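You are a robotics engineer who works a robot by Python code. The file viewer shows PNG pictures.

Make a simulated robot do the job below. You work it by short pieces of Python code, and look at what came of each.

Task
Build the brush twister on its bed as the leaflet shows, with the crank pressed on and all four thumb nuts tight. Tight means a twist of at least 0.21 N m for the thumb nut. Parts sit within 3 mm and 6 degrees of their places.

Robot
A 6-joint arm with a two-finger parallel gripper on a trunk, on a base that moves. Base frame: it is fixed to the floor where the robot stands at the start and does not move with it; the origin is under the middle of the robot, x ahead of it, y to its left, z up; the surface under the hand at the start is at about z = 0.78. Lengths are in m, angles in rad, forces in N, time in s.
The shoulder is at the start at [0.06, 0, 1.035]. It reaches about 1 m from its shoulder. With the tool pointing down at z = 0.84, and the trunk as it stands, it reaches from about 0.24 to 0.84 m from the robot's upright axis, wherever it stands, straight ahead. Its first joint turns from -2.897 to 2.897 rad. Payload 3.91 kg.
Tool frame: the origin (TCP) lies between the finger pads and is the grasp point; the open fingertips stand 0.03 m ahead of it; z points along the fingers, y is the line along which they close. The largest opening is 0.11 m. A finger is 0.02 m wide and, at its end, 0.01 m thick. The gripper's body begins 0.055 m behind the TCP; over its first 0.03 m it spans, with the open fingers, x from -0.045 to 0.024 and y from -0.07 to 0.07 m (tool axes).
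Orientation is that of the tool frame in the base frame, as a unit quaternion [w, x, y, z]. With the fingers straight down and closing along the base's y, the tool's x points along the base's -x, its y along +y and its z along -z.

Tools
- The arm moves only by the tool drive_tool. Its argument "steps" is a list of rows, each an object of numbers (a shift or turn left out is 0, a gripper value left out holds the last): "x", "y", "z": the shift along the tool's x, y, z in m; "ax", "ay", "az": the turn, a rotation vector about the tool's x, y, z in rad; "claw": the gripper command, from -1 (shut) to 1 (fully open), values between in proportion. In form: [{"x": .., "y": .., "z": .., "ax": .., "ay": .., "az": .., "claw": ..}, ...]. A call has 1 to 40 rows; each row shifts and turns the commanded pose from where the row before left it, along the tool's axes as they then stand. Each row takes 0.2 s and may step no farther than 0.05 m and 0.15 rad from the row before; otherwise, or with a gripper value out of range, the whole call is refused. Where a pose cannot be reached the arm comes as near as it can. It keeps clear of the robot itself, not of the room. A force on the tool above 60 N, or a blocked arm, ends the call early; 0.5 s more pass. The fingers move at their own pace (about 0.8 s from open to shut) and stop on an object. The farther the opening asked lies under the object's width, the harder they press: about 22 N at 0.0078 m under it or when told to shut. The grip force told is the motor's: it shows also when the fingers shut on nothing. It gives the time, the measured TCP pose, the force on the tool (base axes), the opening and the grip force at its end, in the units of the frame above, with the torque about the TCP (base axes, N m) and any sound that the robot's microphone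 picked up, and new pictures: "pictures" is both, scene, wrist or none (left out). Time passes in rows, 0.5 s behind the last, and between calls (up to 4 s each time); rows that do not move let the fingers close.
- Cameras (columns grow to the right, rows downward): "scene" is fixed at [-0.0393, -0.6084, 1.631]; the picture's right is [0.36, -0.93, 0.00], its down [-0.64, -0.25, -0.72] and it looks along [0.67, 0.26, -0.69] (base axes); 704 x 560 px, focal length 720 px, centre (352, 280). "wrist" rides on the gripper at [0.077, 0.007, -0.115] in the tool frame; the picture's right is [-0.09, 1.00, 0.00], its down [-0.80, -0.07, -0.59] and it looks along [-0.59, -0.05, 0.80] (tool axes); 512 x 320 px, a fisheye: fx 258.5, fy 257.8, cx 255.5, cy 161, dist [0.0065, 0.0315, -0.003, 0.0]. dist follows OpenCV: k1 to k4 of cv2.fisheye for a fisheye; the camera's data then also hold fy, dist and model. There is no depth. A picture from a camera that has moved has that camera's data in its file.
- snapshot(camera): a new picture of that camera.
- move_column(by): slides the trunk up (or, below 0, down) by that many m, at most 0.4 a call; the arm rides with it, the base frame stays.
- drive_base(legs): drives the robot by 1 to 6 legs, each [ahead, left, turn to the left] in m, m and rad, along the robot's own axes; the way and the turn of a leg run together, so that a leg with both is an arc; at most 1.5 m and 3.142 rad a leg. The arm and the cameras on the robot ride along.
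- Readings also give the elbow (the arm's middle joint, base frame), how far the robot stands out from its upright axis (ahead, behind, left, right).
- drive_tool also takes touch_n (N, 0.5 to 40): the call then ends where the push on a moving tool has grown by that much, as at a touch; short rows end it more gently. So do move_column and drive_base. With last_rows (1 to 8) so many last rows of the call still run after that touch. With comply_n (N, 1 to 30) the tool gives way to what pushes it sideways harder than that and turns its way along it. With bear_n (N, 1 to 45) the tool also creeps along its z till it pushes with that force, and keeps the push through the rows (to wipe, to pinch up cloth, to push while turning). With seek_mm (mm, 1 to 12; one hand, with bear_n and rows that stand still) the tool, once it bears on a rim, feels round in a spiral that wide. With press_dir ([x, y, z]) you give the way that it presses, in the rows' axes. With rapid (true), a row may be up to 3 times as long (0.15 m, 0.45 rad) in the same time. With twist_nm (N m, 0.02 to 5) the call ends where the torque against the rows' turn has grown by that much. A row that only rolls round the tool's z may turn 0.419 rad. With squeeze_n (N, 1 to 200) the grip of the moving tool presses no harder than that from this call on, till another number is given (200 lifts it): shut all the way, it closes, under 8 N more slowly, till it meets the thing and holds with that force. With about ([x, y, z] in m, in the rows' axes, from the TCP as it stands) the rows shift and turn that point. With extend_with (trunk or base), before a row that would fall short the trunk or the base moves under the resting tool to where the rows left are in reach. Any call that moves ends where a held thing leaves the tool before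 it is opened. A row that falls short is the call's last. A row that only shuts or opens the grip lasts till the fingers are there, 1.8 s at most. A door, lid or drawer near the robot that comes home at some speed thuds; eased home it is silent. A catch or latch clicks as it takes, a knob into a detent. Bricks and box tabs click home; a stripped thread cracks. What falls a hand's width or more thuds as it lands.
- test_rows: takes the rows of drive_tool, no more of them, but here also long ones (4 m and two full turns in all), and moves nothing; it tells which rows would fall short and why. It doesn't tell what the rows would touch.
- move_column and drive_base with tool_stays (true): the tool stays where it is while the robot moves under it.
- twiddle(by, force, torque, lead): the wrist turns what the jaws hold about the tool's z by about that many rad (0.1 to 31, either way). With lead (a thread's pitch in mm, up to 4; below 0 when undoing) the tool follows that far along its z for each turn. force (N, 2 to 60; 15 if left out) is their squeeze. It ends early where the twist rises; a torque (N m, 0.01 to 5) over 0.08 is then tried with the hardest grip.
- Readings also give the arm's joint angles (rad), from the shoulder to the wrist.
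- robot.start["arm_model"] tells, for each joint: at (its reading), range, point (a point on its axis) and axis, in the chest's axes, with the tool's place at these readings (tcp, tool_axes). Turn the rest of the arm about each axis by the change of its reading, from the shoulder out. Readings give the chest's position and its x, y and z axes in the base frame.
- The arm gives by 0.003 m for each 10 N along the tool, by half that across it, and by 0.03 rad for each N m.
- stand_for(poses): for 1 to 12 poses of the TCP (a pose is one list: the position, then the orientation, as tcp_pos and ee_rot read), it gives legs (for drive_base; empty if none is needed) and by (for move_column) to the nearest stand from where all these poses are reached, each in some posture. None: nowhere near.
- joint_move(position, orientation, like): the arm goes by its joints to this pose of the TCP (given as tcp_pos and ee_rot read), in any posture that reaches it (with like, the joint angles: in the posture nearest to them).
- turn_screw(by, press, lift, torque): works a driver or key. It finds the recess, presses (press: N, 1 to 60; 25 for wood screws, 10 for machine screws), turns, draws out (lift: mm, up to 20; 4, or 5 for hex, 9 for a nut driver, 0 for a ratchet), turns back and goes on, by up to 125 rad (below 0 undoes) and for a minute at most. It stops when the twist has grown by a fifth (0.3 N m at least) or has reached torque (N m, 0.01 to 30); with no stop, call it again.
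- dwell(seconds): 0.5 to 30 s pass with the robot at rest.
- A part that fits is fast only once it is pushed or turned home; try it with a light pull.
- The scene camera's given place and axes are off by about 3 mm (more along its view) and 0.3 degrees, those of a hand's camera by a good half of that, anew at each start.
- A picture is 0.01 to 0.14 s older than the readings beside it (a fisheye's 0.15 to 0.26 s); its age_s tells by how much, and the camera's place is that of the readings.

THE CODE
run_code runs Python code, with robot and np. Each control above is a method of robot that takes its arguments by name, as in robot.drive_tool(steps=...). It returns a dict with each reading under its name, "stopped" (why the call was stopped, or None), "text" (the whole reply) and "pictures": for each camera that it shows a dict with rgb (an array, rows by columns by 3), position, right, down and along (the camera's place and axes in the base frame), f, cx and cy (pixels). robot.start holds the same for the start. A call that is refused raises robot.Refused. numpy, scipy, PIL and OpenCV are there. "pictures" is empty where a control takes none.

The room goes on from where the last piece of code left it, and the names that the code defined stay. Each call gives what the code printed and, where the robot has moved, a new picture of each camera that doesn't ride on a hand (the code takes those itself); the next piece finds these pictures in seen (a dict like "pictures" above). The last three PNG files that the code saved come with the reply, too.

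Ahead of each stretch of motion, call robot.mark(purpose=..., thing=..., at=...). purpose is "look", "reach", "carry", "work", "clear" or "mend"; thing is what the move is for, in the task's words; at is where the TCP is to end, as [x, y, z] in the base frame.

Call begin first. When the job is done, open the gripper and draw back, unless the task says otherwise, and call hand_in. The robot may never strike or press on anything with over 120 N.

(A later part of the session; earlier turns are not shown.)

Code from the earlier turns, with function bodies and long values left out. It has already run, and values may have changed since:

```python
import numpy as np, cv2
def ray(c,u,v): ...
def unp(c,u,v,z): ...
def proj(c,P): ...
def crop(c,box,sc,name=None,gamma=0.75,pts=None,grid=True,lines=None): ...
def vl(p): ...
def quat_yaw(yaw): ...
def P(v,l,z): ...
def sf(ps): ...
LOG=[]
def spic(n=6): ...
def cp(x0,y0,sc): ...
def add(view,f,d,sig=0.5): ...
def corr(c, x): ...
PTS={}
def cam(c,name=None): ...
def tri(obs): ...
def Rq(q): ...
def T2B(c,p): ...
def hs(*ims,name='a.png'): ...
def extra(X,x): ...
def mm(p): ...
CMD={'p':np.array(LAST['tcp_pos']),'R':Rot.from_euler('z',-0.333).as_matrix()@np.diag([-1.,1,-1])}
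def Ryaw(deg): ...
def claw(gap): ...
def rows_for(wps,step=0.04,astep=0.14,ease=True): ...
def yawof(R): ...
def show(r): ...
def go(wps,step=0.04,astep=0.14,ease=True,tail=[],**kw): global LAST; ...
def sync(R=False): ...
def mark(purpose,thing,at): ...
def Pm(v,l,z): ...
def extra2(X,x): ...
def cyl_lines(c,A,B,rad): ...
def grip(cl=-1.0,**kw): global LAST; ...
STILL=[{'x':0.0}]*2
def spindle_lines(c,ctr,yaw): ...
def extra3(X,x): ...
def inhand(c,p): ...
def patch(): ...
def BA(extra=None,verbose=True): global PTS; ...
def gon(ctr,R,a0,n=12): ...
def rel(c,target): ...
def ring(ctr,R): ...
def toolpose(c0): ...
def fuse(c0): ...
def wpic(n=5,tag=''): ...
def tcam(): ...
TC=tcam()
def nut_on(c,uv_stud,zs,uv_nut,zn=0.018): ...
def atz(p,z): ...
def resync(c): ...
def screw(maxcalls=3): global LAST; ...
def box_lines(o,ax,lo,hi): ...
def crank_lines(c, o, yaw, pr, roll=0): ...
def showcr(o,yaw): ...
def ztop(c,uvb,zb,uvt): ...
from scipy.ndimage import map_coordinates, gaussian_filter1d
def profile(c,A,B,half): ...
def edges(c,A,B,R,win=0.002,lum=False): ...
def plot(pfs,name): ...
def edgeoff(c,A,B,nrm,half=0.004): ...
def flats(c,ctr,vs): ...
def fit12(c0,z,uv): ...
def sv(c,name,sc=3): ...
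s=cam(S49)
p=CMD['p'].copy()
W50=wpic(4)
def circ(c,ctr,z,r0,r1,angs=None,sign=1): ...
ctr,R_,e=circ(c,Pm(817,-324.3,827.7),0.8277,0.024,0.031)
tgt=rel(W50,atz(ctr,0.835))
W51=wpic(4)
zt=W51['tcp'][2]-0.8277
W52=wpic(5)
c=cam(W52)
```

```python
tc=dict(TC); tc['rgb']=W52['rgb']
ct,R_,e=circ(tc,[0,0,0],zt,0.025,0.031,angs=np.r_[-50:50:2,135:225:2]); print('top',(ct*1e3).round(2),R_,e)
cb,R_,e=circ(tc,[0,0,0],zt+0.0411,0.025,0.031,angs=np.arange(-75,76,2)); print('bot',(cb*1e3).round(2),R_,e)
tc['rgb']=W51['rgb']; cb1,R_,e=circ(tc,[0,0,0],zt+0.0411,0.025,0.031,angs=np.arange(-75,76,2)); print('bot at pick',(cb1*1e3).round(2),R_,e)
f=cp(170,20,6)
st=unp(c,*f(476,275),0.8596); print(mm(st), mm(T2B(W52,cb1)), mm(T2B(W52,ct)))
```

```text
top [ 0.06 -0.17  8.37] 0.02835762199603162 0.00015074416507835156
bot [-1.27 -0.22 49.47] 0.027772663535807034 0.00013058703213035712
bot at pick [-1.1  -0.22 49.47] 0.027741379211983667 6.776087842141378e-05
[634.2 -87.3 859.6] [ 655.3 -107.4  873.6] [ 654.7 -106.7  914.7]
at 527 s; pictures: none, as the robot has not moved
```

```python
d=st-T2B(W52,[-0.0008,-0.00015,zt+0.0411]); d[2]=0
tgt=CMD['p']+d; print(mm(tgt))
mark('carry','spool',atz(tgt,0.843))
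r=go([(atz(tgt,0.918),None,None),(atz(tgt,0.913),None,None)],step=0.02,ease=False)
r=go([(atz(tgt,0.839),None,None)],step=0.005,touch_n=4,ease=False)
W53=wpic(4); c=cam(W53); print(mm(W53['tcp']))
crop(c,(170,20,340,190),6,'a.png',gamma=0.55)
```

```text
[633.8 -86.2 923. ]
t 528.2 stop: None | tcp [632.5 -86.5 912.9] cmd [633.8 -86.2 913. ] yaw -45.10 tilt [-0.19  0.17] F [-0.3  0.6 -2.8] T [ 0.01  0.01 -0.03] gap 0.0538 gf 22.3
   > joints allow a turn about the tool's z of: [1.571, -4.363]
t 532.0 stop: stopped in row 15: the force on the tool changed by as much as was asked; the commanded pose now lies on the row's line, as far along as the tool got | tcp [633.9 -87.4 842.8] cmd [633.8 -86.2 839. ] yaw -45.10 tilt [-0.3  0.2] F [-0.1 -0.3 -2.3] T [-0.01 -0.02 -0.02] gap 0.0538 gf 21.6
   > joints allow a turn about the tool's z of: [1.571, -4.363]
   > stopped in row 15: the force on the tool changed by as much as was asked; the commanded pose now lies on the row's line, as far along as the tool got
[634.6 -86.6 842.9]
at 532 s; pictures: scene, a.png
```

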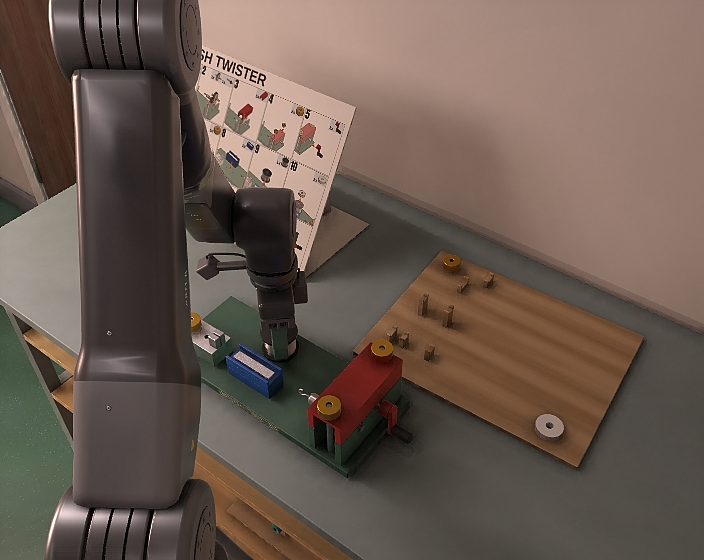

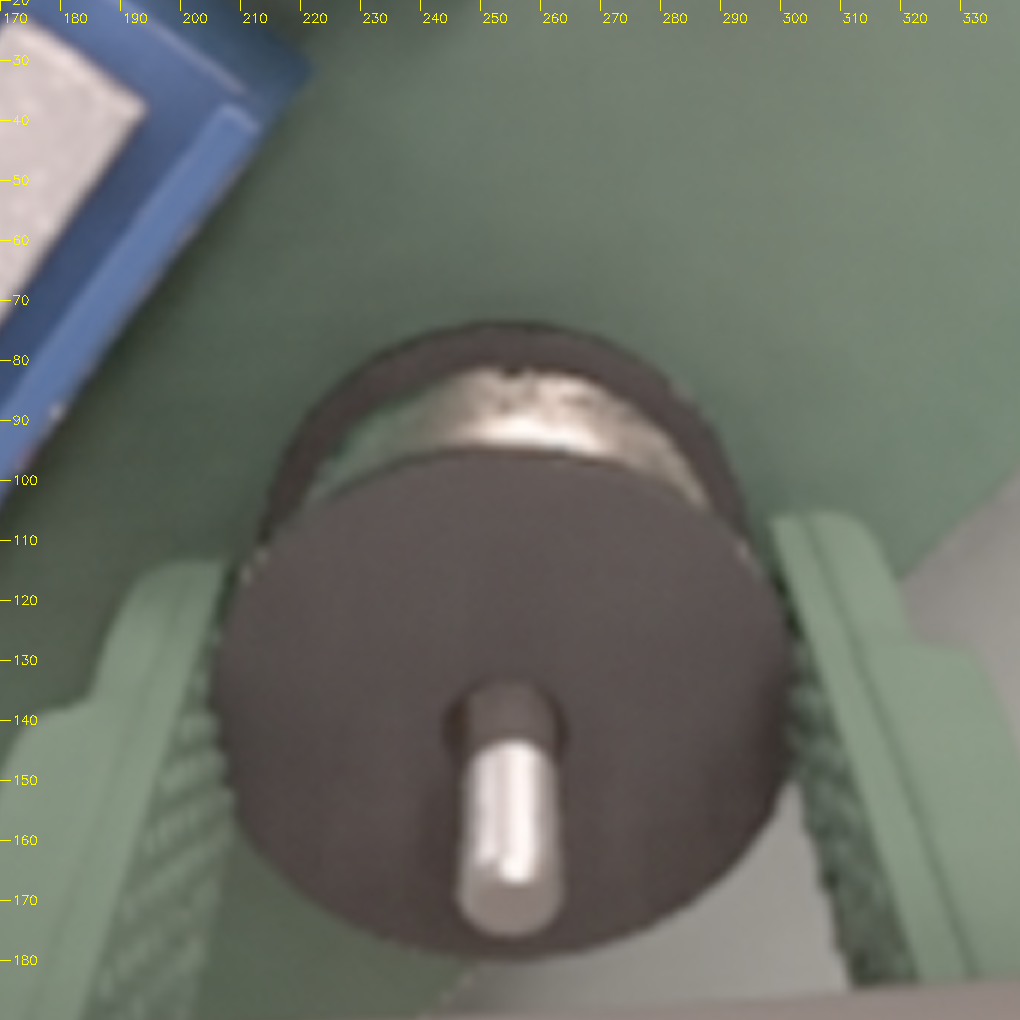

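```python
CMD['p']=atz(CMD['p'],0.843)
p=CMD['p'].copy()
mark('clear','spool',atz(p,0.90))
r=grip(claw(0.066))
mark('reach','washer',Pm(744.5,-475.4,850))
r=go([(atz(p,0.900),None,None),(Pm(690,-160,935),None,claw(0.052)),(Pm(738,-420,905),None,None),(Pm(744.5,-475.4,850),None,None)],tail=STILL)
W54=wpic(4); c=cam(W54); print(mm(W54['tcp']))
ctr,R_,e=circ(c,Pm(744.5,-475.4,797.2),0.7972,0.015,0.021,sign=-1); print(mm(ctr),R_,e)
crop(c,(190,40,320,170),7,'a.png',gamma=0.9,lines=[ring(ctr,R_),ring(ctr,0.005),ring(atz(ctr,0.7866),R_)])
```

```text
t 532.7 stop: None | tcp [632.3 -85.3 843.5] cmd [633.8 -86.2 843. ] yaw -45.10 tilt [-0.3  0.2] F [0.8 0.2 0.8] T [-0.01  0.02  0.04] gap 0.0657 gf 0.0
   > mean force: [0.66, 0.38, -0.98]
   > joints allow a turn about the tool's z of: [1.571, -4.363]
t 537.0 stop: None | tcp [ 745.2 -475.7  849.3] cmd [ 744.5 -475.4  850. ] yaw -45.00 tilt [0. 0.] F [-0.4 -0.6  0.2] T [ 0.01 -0.02  0.02] gap 0.0518 gf 0.1
   > mean force: [0.25, -0.03, 0.04]
   > joints allow a turn about the tool's z of: [2.443, -3.491]
[ 745.1 -476.   849.2]
[ 745.5 -477.4  797.2] 0.019171763945615133 8.06705302210664e-05
at 537 s; pictures: scene, a.png
```

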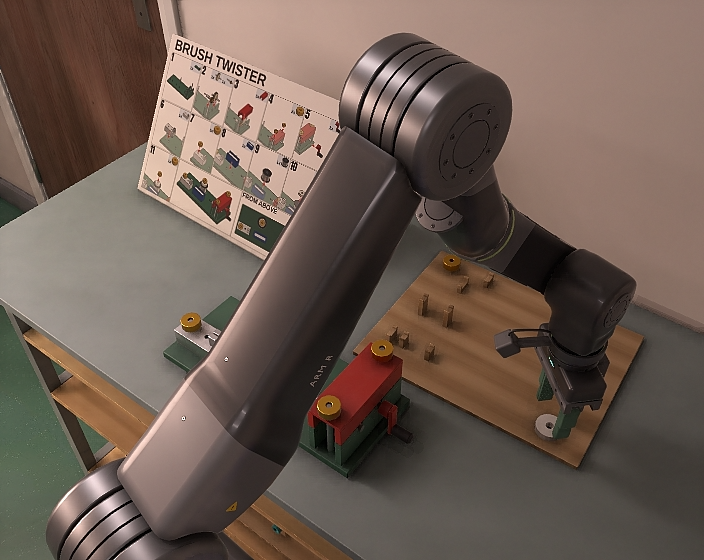

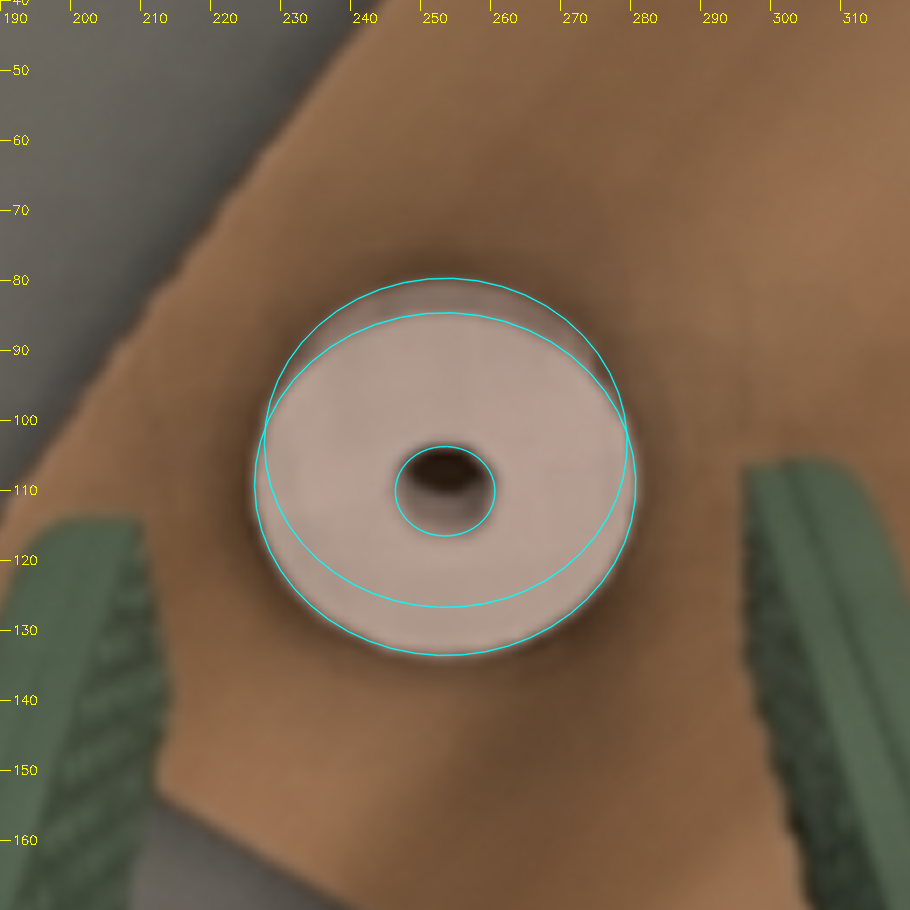

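```python
tgt=rel(W54,atz(ctr,0.8187)); print(mm(tgt))
mark('reach','washer',tgt)
r=go([(atz(tgt,0.828),None,claw(0.050)),(tgt,None,None)],step=0.022)
print(r['force'])
r=grip()
W55=wpic(4); c=cam(W55); print(mm(W55['tcp']))
zw=W55['tcp'][2]-0.7972
tc=dict(TC); tc['rgb']=W55['rgb']; cw,R_,e=circ(tc,[0,0,0],zw,0.016,0.022,angs=np.r_[-55:55:2,125:235:2],sign=-1); print((cw*1e3).round(2),R_,e)
crop(c,(190,60,320,190),7,'a.png',gamma=0.9)
```

```text
[ 744.9 -476.8  819.5]
t 538.2 stop: None | tcp [ 744.9 -476.6  817.8] cmd [ 744.9 -476.8  819.5] yaw -45.00 tilt [-0.36 -0.02] F [ 0.1 -0.1  0. ] T [-0.01 -0.    0.02] gap 0.0499 gf 0.2
   > joints allow a turn about the tool's z of: [2.443, -3.491]
[0.1, -0.1, 0.0]
t 539.4 stop: None | tcp [ 744.7 -476.5  818.2] cmd [ 744.9 -476.8  819.5] yaw -45.10 tilt [0.06 0.22] F [-0.3 -0.2  2.6] T [0.03 0.02 0.03] gap 0.0356 gf 22.3
   > mean force: [-0.12, -0.08, 0.71]
   > joints allow a turn about the tool's z of: [2.443, -3.491]
[ 744.7 -476.9  818.5]
[-0.54 -0.18 21.34] 0.01912343210235525 7.800767969694256e-05
at 539 s; pictures: scene, a.png
```

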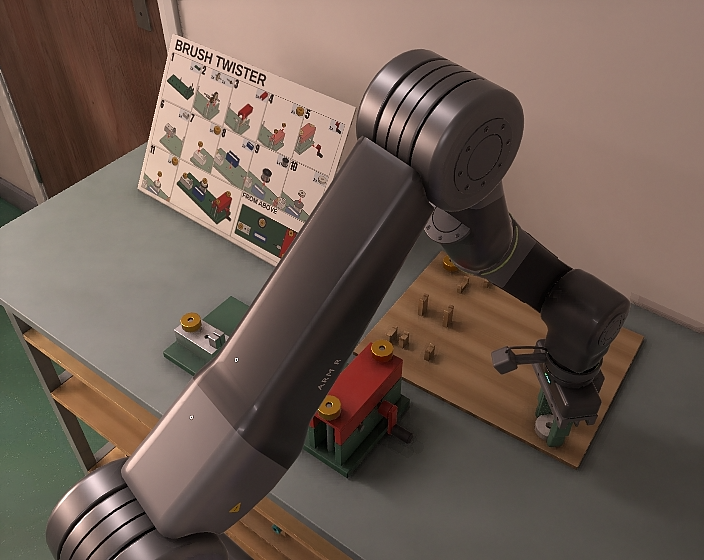

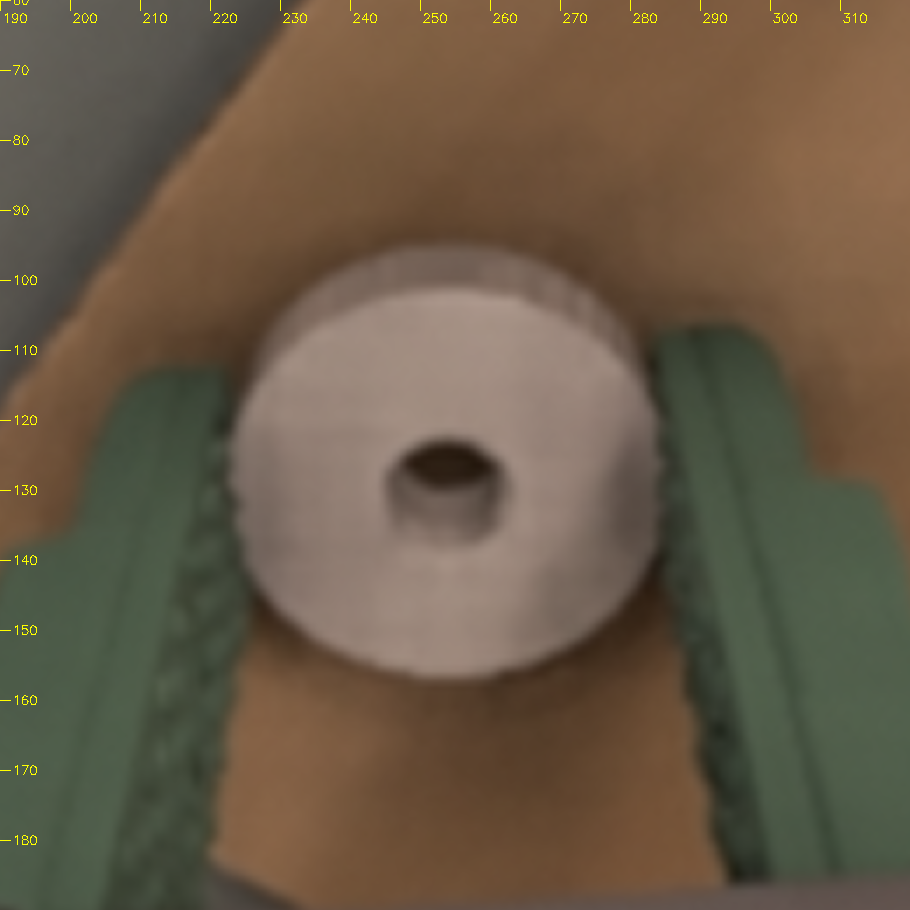

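```python
mark('carry','washer',Pm(634.9,-86.3,866.6))
r=go([(atz(CMD['p'],0.850),None,None),(Pm(738,-400,910),None,None),(Pm(700,-180,932),None,None),(Pm(649,-100.4,907),None,None)],tail=STILL)
W56=wpic(5); c=cam(W56); print(mm(W56['tcp']))
tc=dict(TC); tc['rgb']=W56['rgb']; cw2,R_,e=circ(tc,[0,0,0],zw,0.016,0.022,angs=np.r_[-55:55:2,125:235:2],sign=-1); print((cw2*1e3).round(2),R_,e)
crop(c,(190,40,320,170),7,'a.png',gamma=0.8,pts=[PTS['sS']])
```

```text
t 543.5 stop: None | tcp [ 648.4 -101.6  907.4] cmd [ 649.  -100.4  907. ] yaw -45.10 tilt [0.03 0.11] F [ 1.1 -0.2  0.3] T [ 0.02 -0.   -0.01] gap 0.0356 gf 21.8
   > mean force: [-0.4, 0.14, -0.21]
   > joints allow a turn about the tool's z of: [1.571, -4.363]
[ 647.5 -102.5  906.9]
[ 1.43 -0.08 21.34] 0.020884321483906725 0.00020490434203497034
at 544 s; pictures: scene, a.png
```

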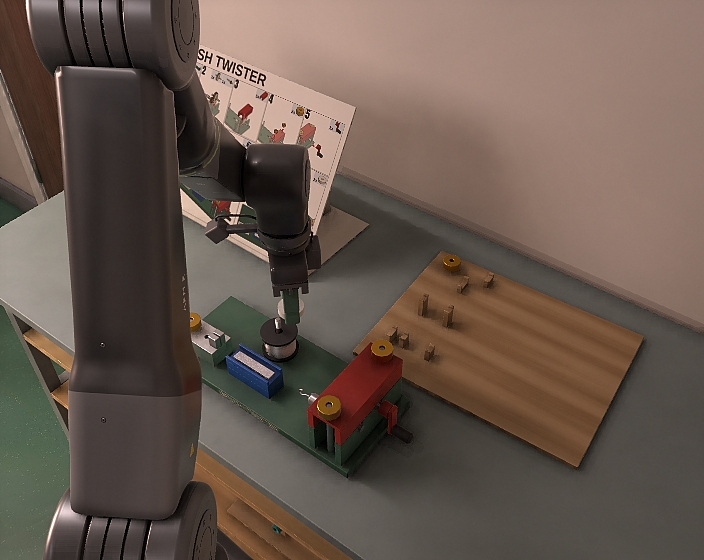

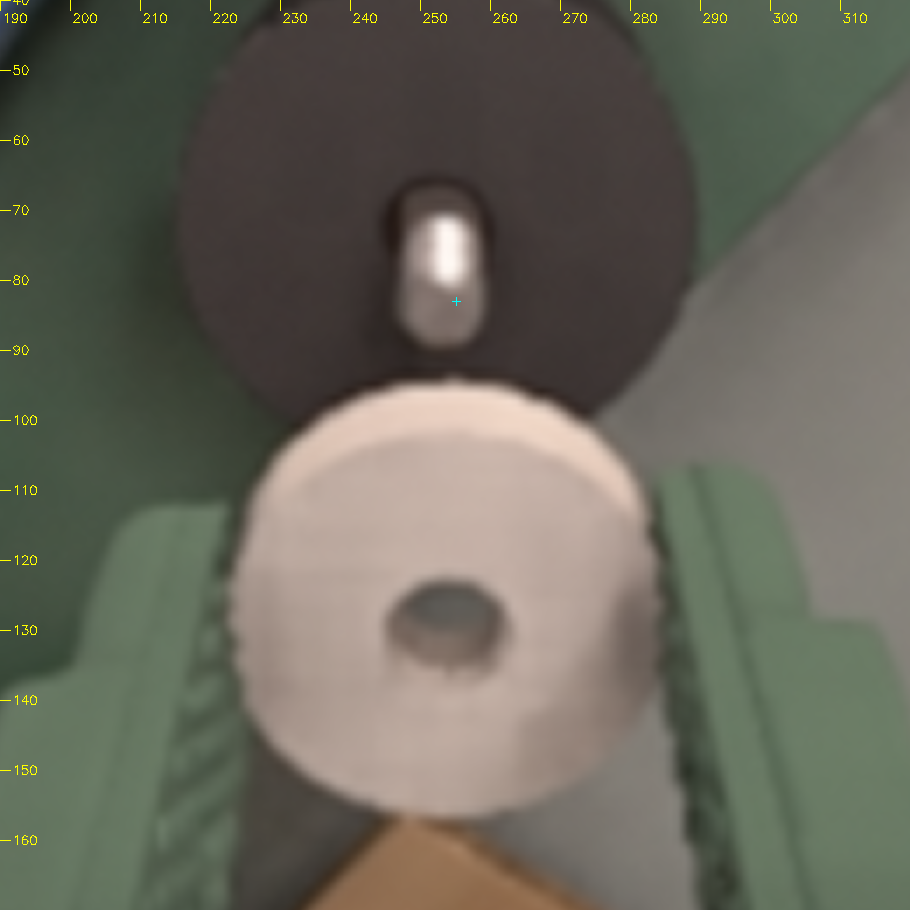

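```python
st=unp(c,253.1,84.3,0.8596); d=st-T2B(W56,[cw[0],cw[1],zw+0.01]); d[2]=0
tgt=CMD['p']+d; print(mm(st),mm(tgt))
mark('carry','washer',atz(tgt,0.8666))
r=go([(atz(tgt,0.901),None,None),(atz(tgt,0.896),None,None)],step=0.02,ease=False)
r=go([(atz(tgt,0.863),None,None)],step=0.005,touch_n=3,ease=False)
W57=wpic(4); c=cam(W57); print(mm(W57['tcp']))
crop(c,(190,60,320,190),7,'a.png',gamma=0.8)
```

```text
[634.4 -87.9 859.6] [635.6 -85.3 907. ]
t 544.5 stop: None | tcp [634.5 -85.7 895.2] cmd [635.6 -85.3 896. ] yaw -45.10 tilt [0.03 0.11] F [-0.2  0.1 -0.6] T [-0.02 -0.01 -0.01] gap 0.0356 gf 22.0
   > joints allow a turn about the tool's z of: [1.571, -4.363]
t 546.7 stop: stopped in row 7: the force on the tool changed by as much as was asked; the commanded pose now lies on the row's line, as far along as the tool got | tcp [635.7 -86.2 866.4] cmd [635.6 -85.3 863. ] yaw -45.00 tilt [0. 0.] F [-0.1 -0.4 -0.6] T [-0.01  0.04  0.05] gap 0.0355 gf 21.8
   > joints allow a turn about the tool's z of: [1.571, -4.363]
   > stopped in row 7: the force on the tool changed by as much as was asked; the commanded pose now lies on the row's line, as far along as the tool got
[636.  -85.6 866.2]
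at 547 s; pictures: scene, a.png
```

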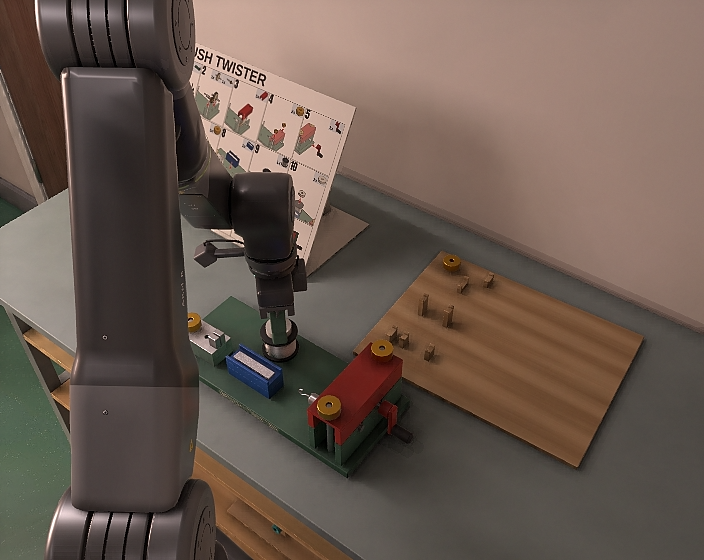

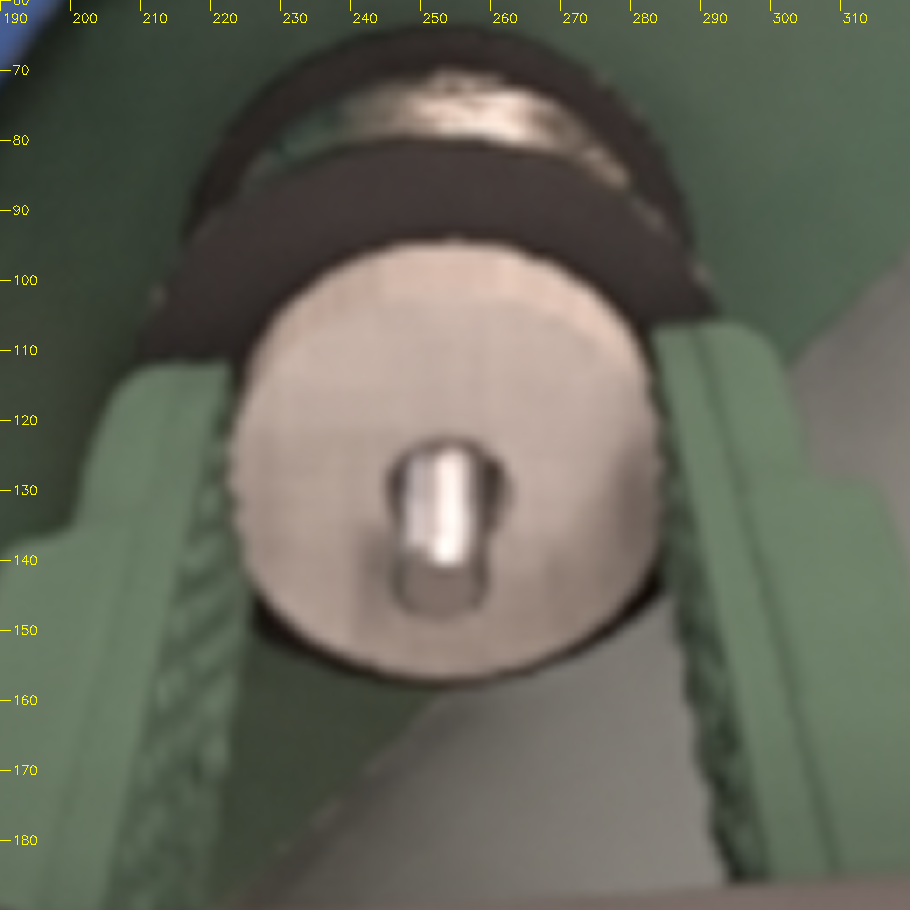

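```python
print('stud in tool',(unp(TC,252.9,142.7,W57['tcp'][2]-0.8596)*1e3).round(2))
stS=CMD['p']+(T2B(W57,unp(TC,252.9,142.7,W57['tcp'][2]-0.8596))-W57['tcp']); print('stud in cmd frame',mm(stS))
S57=spic(3); s=cam(S57)
for p in [(703,336),(500,246),(350,176),(703,327),(500,238)]: print(p,mm(unp(s,*p,0.78)))
crop(s,(340,160,560,320),5,'a.png',gamma=0.7)
for p_,R_,r_ in LOG[-75:]:
    m=mm(p_)
    if m[0]>890: print(m,round(yawof(R_),1))
```

```text
stud in tool [ 0.27 -0.63  6.61]
stud in cmd frame [634.9 -85.5 856.4]
(703, 336) [1054.2 -596.4  780. ]
(500, 246) [1057.6 -238.2  780. ]
(350, 176) [1070.3  103.3  780. ]
(703, 327) [1073.6 -590.6  780. ]
(500, 238) [1077.2 -227.8  780. ]
[ 958.  -413.5  862. ] 0.0
[ 964.  -413.9  820.7] -7.3
[ 965.4 -413.9  820.7] -7.3
[ 970.6 -487.3  850. ] -16.0
[ 969.7 -487.5  822.8] -16.0
[ 950.8 -264.   862. ] -88.0
[ 952.2 -264.2  832.7] -88.3
[ 952.5 -263.   833.4] -88.3
[ 952.5 -263.3  837.4] -88.3
[ 952.5 -263.3  832.4] -88.3
[ 952.4 -262.7  833.9] -88.3
[ 900.3 -204.2  852. ] -36.8
[ 900.9 -203.6  823.2] -36.7
[ 907.2 -330.2  876. ] -6.5
[ 907.4 -329.5  831.7] -6.5
at 547 s; pictures: a.png
```

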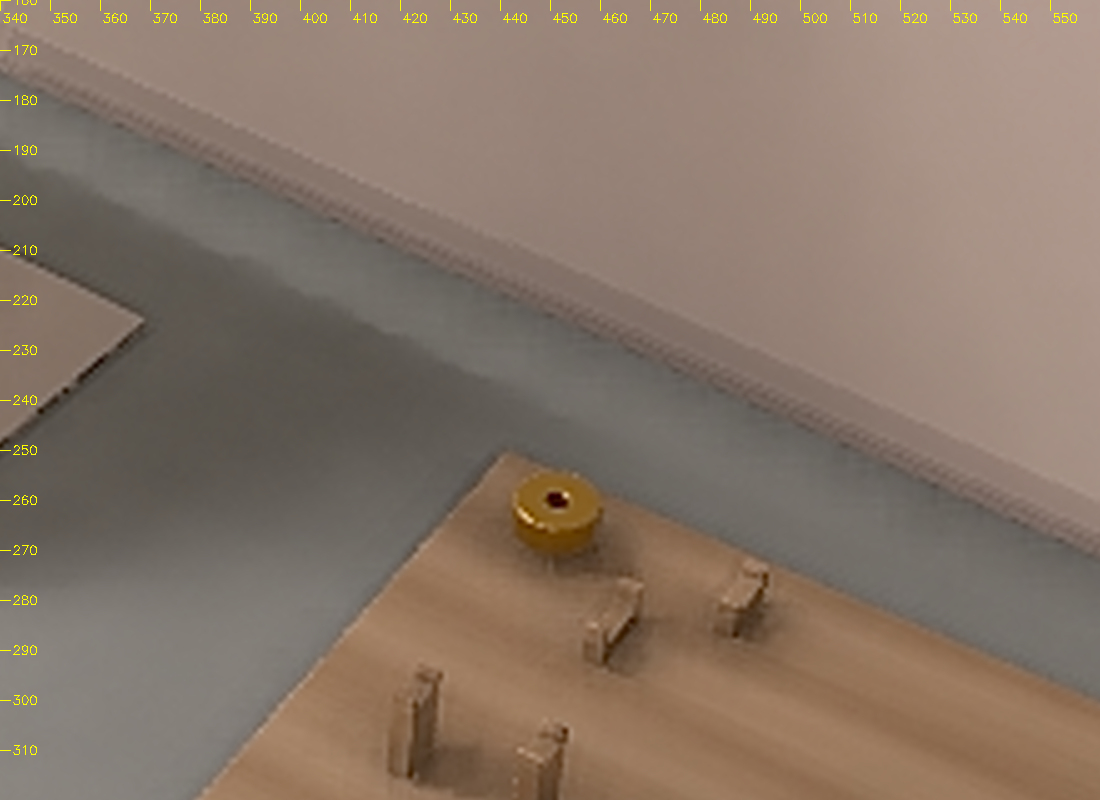

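```python
CMD['p']=atz(CMD['p'],0.8666)
p=CMD['p'].copy()
mark('clear','washer',atz(p,0.90))
r=grip(claw(0.048))
mark('reach','thumb nut',Pm(948,-199.7,850))
r=go([(atz(p,0.900),None,None),(Pm(680,-112,915),None,claw(0.044)),(Pm(915,-192,885),Ryaw(-48.8),None),(Pm(948,-199.7,850),Ryaw(-48.8),None)],tail=STILL)
W58=wpic(5); c=cam(W58); print(mm(W58['tcp']))
crop(c,(205,70,305,150),10,'a.png',gamma=0.8,lines=[ring(Pm(948,-199.7,805.6),0.0145),ring(Pm(948,-199.7,805.6),0.004)])
```

```text
t 547.4 stop: None | tcp [635.7 -86.  866.7] cmd [635.6 -85.3 866.6] yaw -45.00 tilt [0. 0.] F [-0.3 -0.6  0.3] T [-0.02  0.03 -0.01] gap 0.0477 gf 0.1
   > mean force: [0.08, -0.12, -0.21]
   > joints allow a turn about the tool's z of: [1.571, -4.363]
t 550.5 stop: None | tcp [ 947.3 -199.6  848.7] cmd [ 948.  -199.7  850. ] yaw -48.60 tilt [0.03 0.11] F [ 1.  -0.3  0.1] T [ 0.02 -0.05 -0.05] gap 0.0435 gf 0.0
   > mean force: [0.46, 0.19, 0.58]
   > joints allow a turn about the tool's z of: [1.92, -4.014]
[ 947.7 -200.   848.3]
at 551 s; pictures: scene, a.png
```

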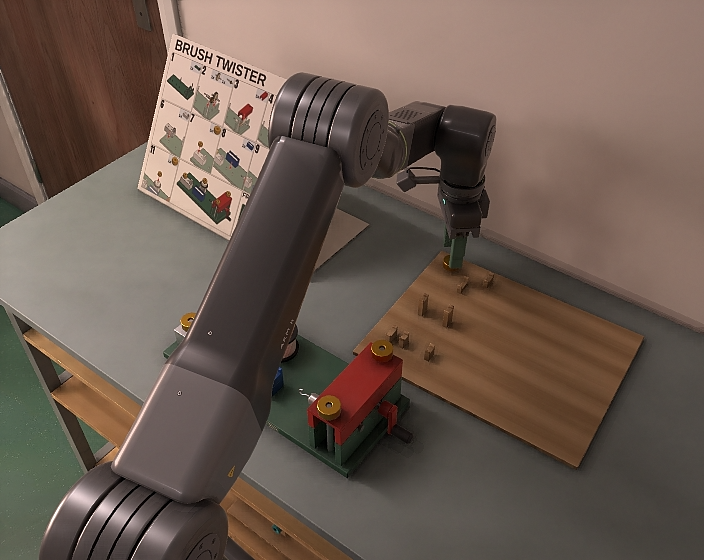

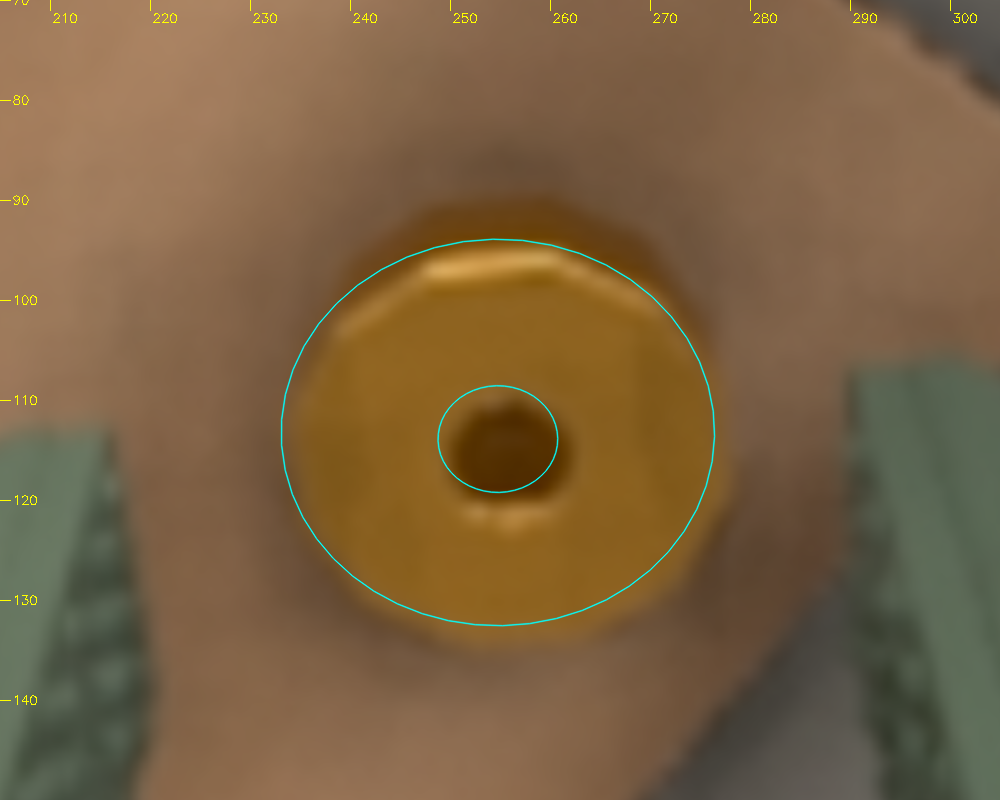

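```python
print(fit12(W58,0.8056,(256.1,115.5)))
n=unp(c,256.1,115.5,0.8056)
tgt=rel(W58,atz(n,0.8228)); print(mm(tgt))
mark('reach','thumb nut',tgt)
r=go([(atz(tgt,0.832),Ryaw(-48.2),claw(0.040)),(tgt,None,None)],step=0.022)
r=grip()
W59=wpic(5); c=cam(W59); print(mm(W59['tcp']))
crop(c,(205,90,305,170),10,'a.png',gamma=0.8)
```

```text
(array([ 949.4, -200.1,  805.6]), np.float64(14.71), 'vertex', np.float64(9.9), 'amp', np.float64(0.18))
[ 949.7 -199.8  824.5]
t 551.5 stop: None | tcp [ 950.  -198.9  823.6] cmd [ 949.7 -199.8  824.5] yaw -48.09 tilt [-0.03 -0.11] F [0.  0.2 0.5] T [0.01 0.   0.  ] gap 0.0538 gf 0.0
   > joints allow a turn about the tool's z of: [1.92, -4.014]
t 552.2 stop: None | tcp [ 950.2 -199.1  823.5] cmd [ 949.7 -199.8  824.5] yaw -48.09 tilt [-0.07 -0.22] F [0.3 0.2 0.2] T [-0.01 -0.03  0.  ] gap 0.0286 gf 21.8
   > mean force: [0.18, 0.11, 0.02]
   > joints allow a turn about the tool's z of: [1.92, -4.014]
[ 950.7 -199.2  823.3]
at 552 s; pictures: scene, a.png
```

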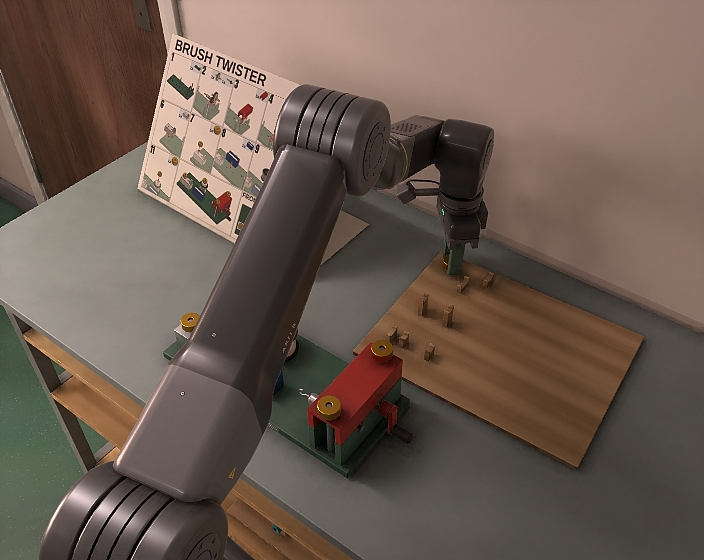

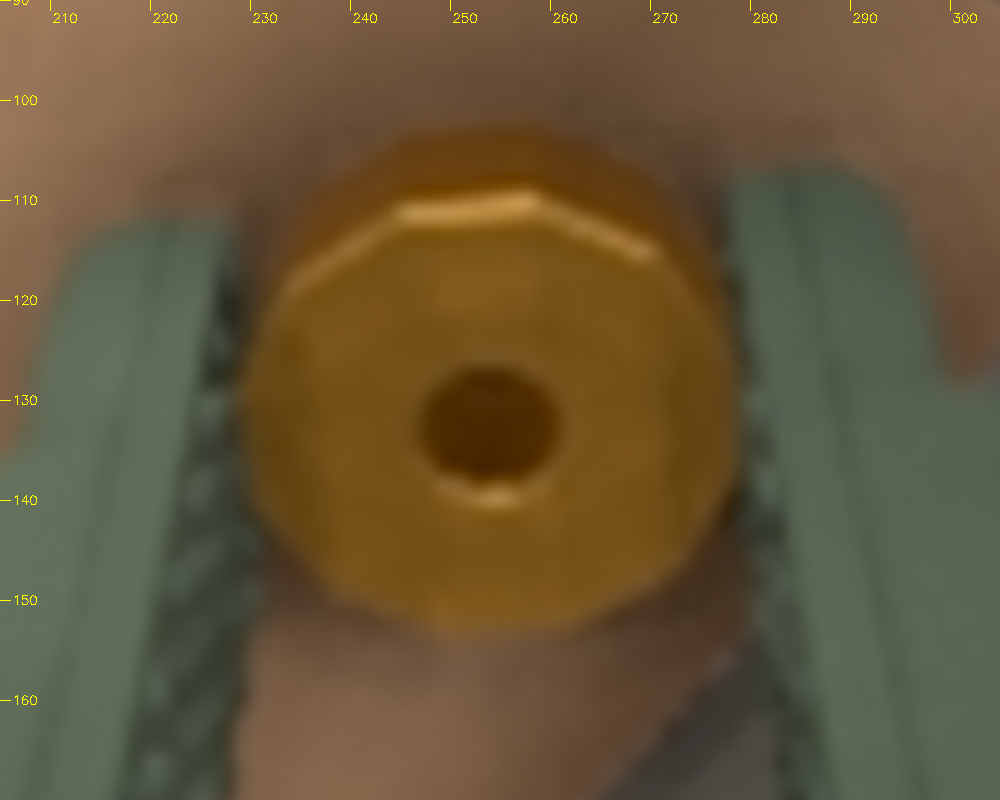

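```python
mark('carry','thumb nut',Pm(634.9,-85.7,885.6))
r=go([(atz(CMD['p'],0.860),None,None),(Pm(900,-185,900),None,None),(Pm(670,-97,942),Ryaw(-45),None),(Pm(634.9,-85.7,935),Ryaw(-45),None)],tail=STILL)
W60=wpic(6); c=cam(W60); print(mm(W60['tcp']))
crop(c,(215,65,295,160),10,'a.png',gamma=0.8,pts=[PTS['sS']])
q=unp(TC,255.1,169.2,W53['tcp'][2]-0.8596); print('W53',(q*1e3).round(2),mm(Pm(633.8,-86.2,843)+T2B(W53,q)-W53['tcp']))
```

```text
t 555.1 stop: None | tcp [634.  -88.  933.1] cmd [634.9 -85.7 935. ] yaw -45.00 tilt [0.2 0.3] F [-0.2 -0.3 -2.1] T [ 0.01 -0.01 -0.01] gap 0.0286 gf 21.8
   > mean force: [0.01, 0.28, -0.92]
   > joints allow a turn about the tool's z of: [1.571, -4.363]
[634.5 -88.3 933. ]
W53 [ -0.02   0.54 -16.67] [634.3 -85.9 859.7]
at 555 s; pictures: scene, a.png
```

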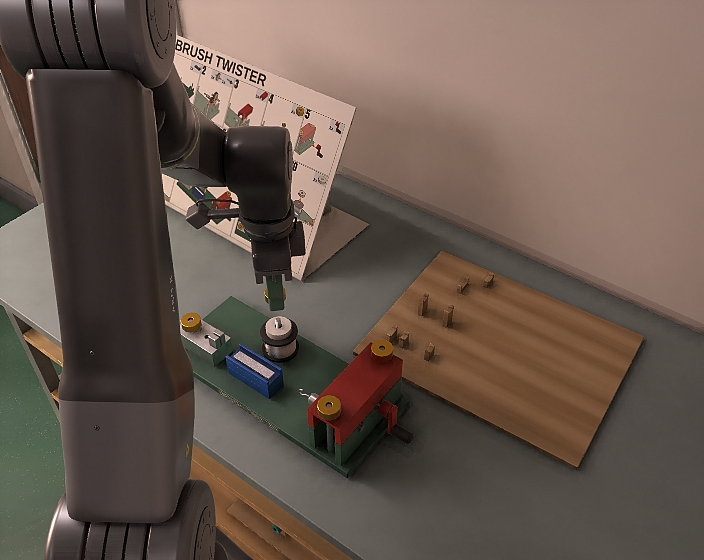

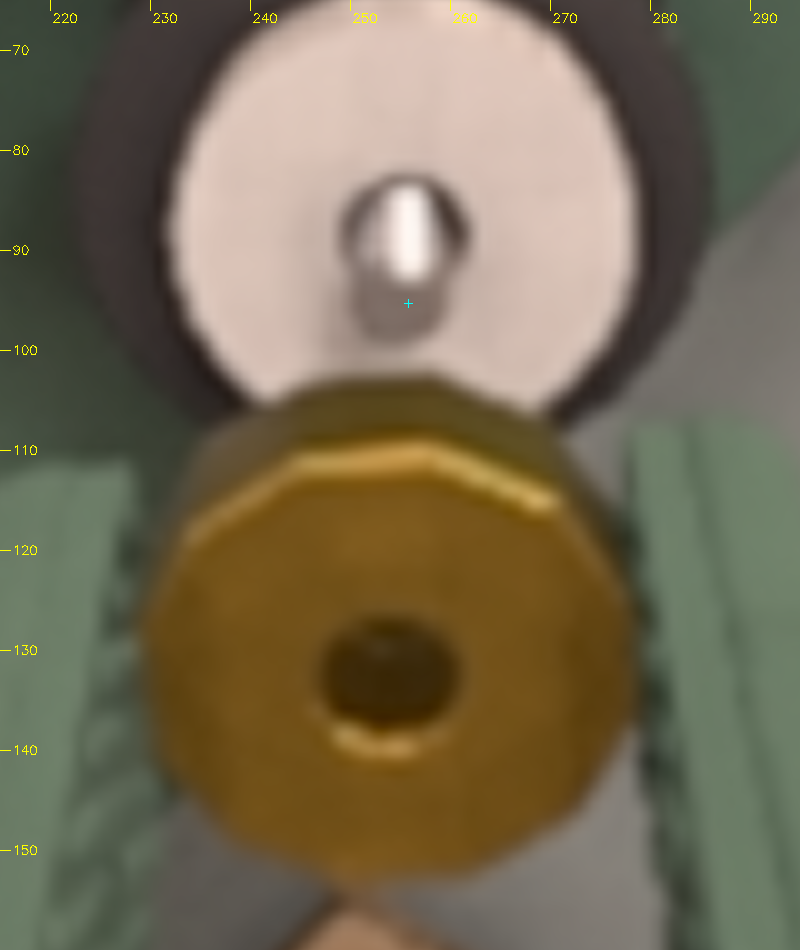

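```python
d=nut_on(c,(254.8,94.8),0.8596,(253.9,132.4)); print(vl(d)*1e3, mm(CMD['p']+d))
for z in (0.0734,0.0744,0.0754): print(z,(unp(TC,254.8,94.8,z)*1e3).round(2))
print((unp(TC,253.9,132.4,0.0177)*1e3).round(2))
# height check from the washer's size
tc=dict(TC); tc['rgb']=W60['rgb']
for z in (0.0877,0.0897):
    k,R_,e=circ(tc,[0,0.002,0],z,0.016,0.022,angs=np.r_[35:125:2,235:325:2],sign=-1); print(z,(k*1e3).round(2),R_,e)
for p_,R_,r_ in LOG[-22:]:
    print(mm(p_),(mm(r_['tcp_pos'])-mm(p_)).round(1),r_['stopped'] is not None)
```

```text
stud [634.  -86.5 859.6] nut [634.4 -88.2 915. ] tcp [634.5 -88.3 933. ]
[-0.4  1.7  0. ] [634.5 -84.  935. ]
0.0734 [ 1.7   0.52 73.4 ]
0.0744 [ 1.3   0.49 74.4 ]
0.0754 [ 0.9   0.45 75.4 ]
[ 0.34 -0.11 17.7 ]
0.0877 [ 1.66  1.06 87.7 ] 0.019094165502006582 0.0001379823833692357
0.0897 [ 0.93  1.   89.7 ] 0.0192858379467488 0.0001421842261312145
[569.2  29.6 919. ] [-0.4  0.4  1.2] False
[568.9  28.3 879. ] [ 0.3 -0.4  1.3] False
[567.7  28.6 860. ] [0.9 1.3 6. ] True
[566.4  28.8 859.6] [1.4 1.2 0.1] False
[ 907.2 -330.2  876. ] [ 0.2  0.5 -0.6] False
[ 907.4 -329.5  831.7] [0.7 0.5 0.2] False
[ 569. -112.  895.] [-1.  -2.3  0.1] False
[568.7 -95.1 858. ] [-0.4 -1.5 -0.7] False
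[568.7 -95.1 836. ] [ 0.4 -1.2  3.2] True
[ 816.4 -323.5  878. ] [ 1.2 -0.4 -2.2] False
[ 816.1 -323.3  836.8] [ 0.3  0.2 -1.2] False
[ 654.7 -106.1  923. ] [-0.3 -0.5 -0.1] False
[633.8 -86.2 913. ] [-1.3 -0.3 -0.1] False
[633.8 -86.2 839. ] [ 0.1 -1.2  3.8] True
[ 744.5 -475.4  850. ] [ 0.7 -0.3 -0.7] False
[ 744.9 -476.8  819.5] [ 0.   0.2 -1.7] False
[ 649.  -100.4  907. ] [-0.6 -1.2  0.4] False
[635.6 -85.3 896. ] [-1.1 -0.4 -0.8] False
[635.6 -85.3 863. ] [ 0.1 -0.9  3.4] True
[ 948.  -199.7  850. ] [-0.7  0.1 -1.3] False
[ 949.7 -199.8  824.5] [ 0.3  0.9 -0.9] False
[634.9 -85.7 935. ] [-0.9 -2.3 -1.9] False
at 555 s; pictures: none, as the robot has not moved
```

```python
tgt=Pm(634.8,-85.4,899)
r=go([(tgt,None,None)],step=0.02,tail=STILL)
W61=wpic(6); c=cam(W61); print(mm(W61['tcp']))
def circR(c,ctr,z,R,angs,sign=-1,half=0.002):
    im=c['rgb'].sum(-1); an=np.radians(angs); rr=np.arange(R-half,R+half,0.00005); ctr=np.array(ctr,float); ctr[2]=z
    U=np.stack([np.cos(an),np.sin(an),0*an],1)
    for it in range(3):
        q=proj(c,ctr+rr[None,:,None]*U[:,None,:]); pf=map_coordinates(im,[q[...,1],q[...,0]],order=3)
        Rr=rr[(sign*gaussian_filter1d(pf,6,axis=1,order=1)).argmax(1)]-R; A=U[:,:2]; w=np.ones_like(an)
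        for j in range(8):
            k=np.linalg.lstsq(A*w[:,None],Rr*w,rcond=None)[0]; e=Rr-A@k; w=1/np.sqrt(1+(e/0.0002)**2)
        ctr[:2]+=k
    return ctr,np.median(np.abs(e))
tc=dict(TC); tc['rgb']=W61['rgb']
for z in (0.053,0.054,0.055):
    k,R_,e=circ(tc,[0,0,0],z,0.0165,0.022,angs=np.r_[-75:76:2],sign=-1); print(z,(k*1e3).round(2),R_,e)
crop(c,(205,60,305,160),9,'a.png',gamma=0.8)
```

```text
t 556.2 stop: None | tcp [634.2 -85.8 898.2] cmd [634.8 -85.4 899. ] yaw -45.00 tilt [0.2 0.3] F [ 0.2  0.8 -0.9] T [-0.04  0.03 -0.01] gap 0.0286 gf 22.1
   > mean force: [0.29, -0.23, -0.57]
   > joints allow a turn about the tool's z of: [1.571, -4.363]
[634.9 -86.5 898.6]
0.053 [ 4.21  0.81 53.  ] 0.017823722083412645 6.063474476218807e-05
0.054 [ 3.79  0.76 54.  ] 0.01792701955828646 5.875380141976902e-05
0.055 [ 3.36  0.72 55.  ] 0.018030097573926842 5.855573698314645e-05
at 556 s; pictures: scene, a.png
```

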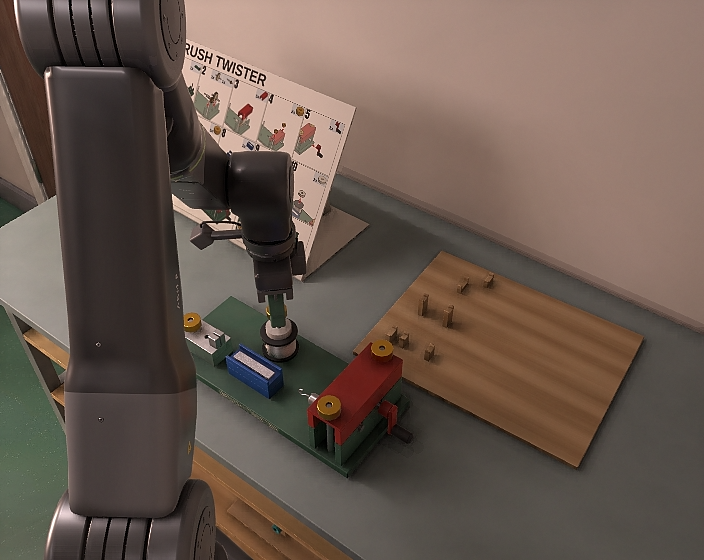

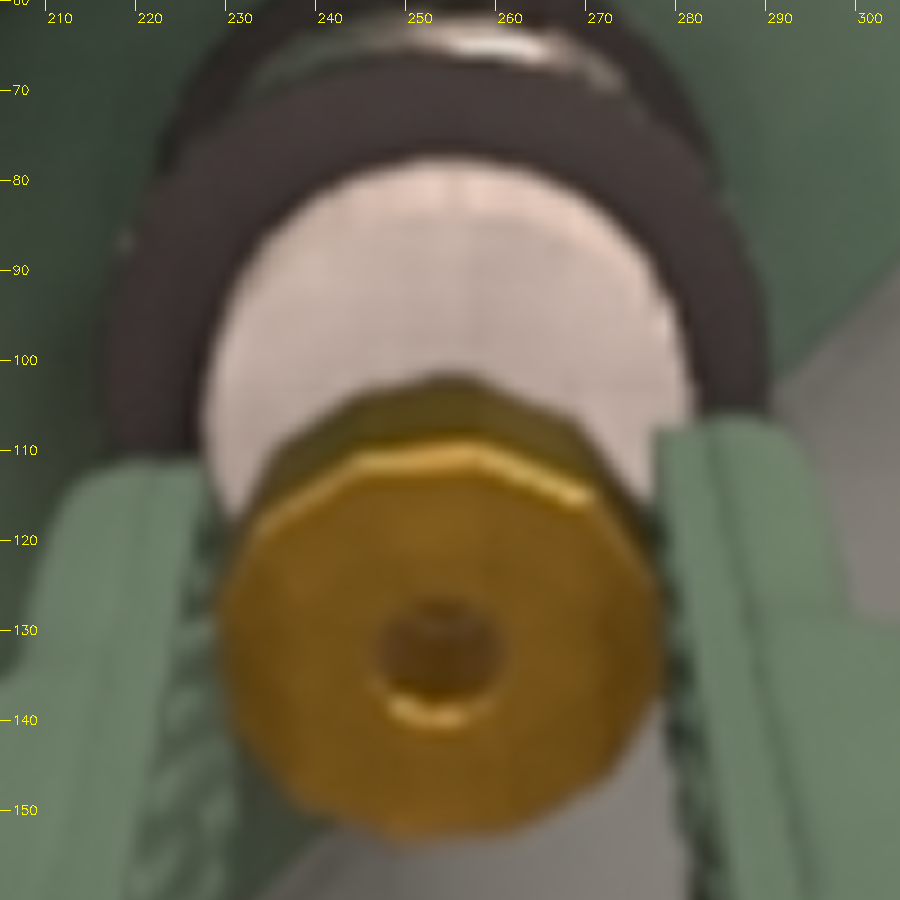

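```python
for nm,W,zz in (('W57',W57,(0.0315,)),('W60',W60,(0.0993,)),('W61',W61,(0.063,0.064,0.065))):
    tc=dict(TC); tc['rgb']=W['rgb']
    for z in zz:
        k,e=circR(tc,[0.0005,0.0005,0],z,0.0191,np.arange(-55,56,2)); print(nm,z,(k*1e3).round(2),round(e*1e3,2))
print((unp(TC,253.8,132.4,0.0177)*1e3).round(2))
```

```text
W57 0.0315 [-0.52 -0.15 31.5 ] 0.05
W60 0.0993 [ 0.82  1.09 99.3 ] 0.05
W61 0.063 [-0.34  0.39 63.  ] 0.05
W61 0.064 [-0.65  0.35 64.  ] 0.05
W61 0.065 [-0.96  0.32 65.  ] 0.05
[ 0.35 -0.17 17.7 ]
at 556 s; pictures: none, as the robot has not moved
```

```python
tgt=CMD['p']+CMD['R']@np.array([-0.0003,0,0])
r=go([(atz(tgt,0.881),None,None)],step=0.003,touch_n=3,ease=False)
W62=wpic(4); c=cam(W62); print(mm(W62['tcp']))
crop(c,(205,60,305,160),9,'a.png',gamma=0.8)
```

```text
t 558.1 stop: stopped in row 7: the force on the tool changed by as much as was asked; the commanded pose now lies on the row's line, as far along as the tool got | tcp [635.3 -85.8 884.8] cmd [635.  -85.6 881. ] yaw -45.00 tilt [0.17 0.19] F [ 0.3 -1.3 -1.7] T [-0.09 -0.01  0.01] gap 0.0286 gf 22.0
   > joints allow a turn about the tool's z of: [1.571, -4.363]
   > stopped in row 7: the force on the tool changed by as much as was asked; the commanded pose now lies on the row's line, as far along as the tool got
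[635.  -86.1 885.3]
at 558 s; pictures: scene, a.png
```

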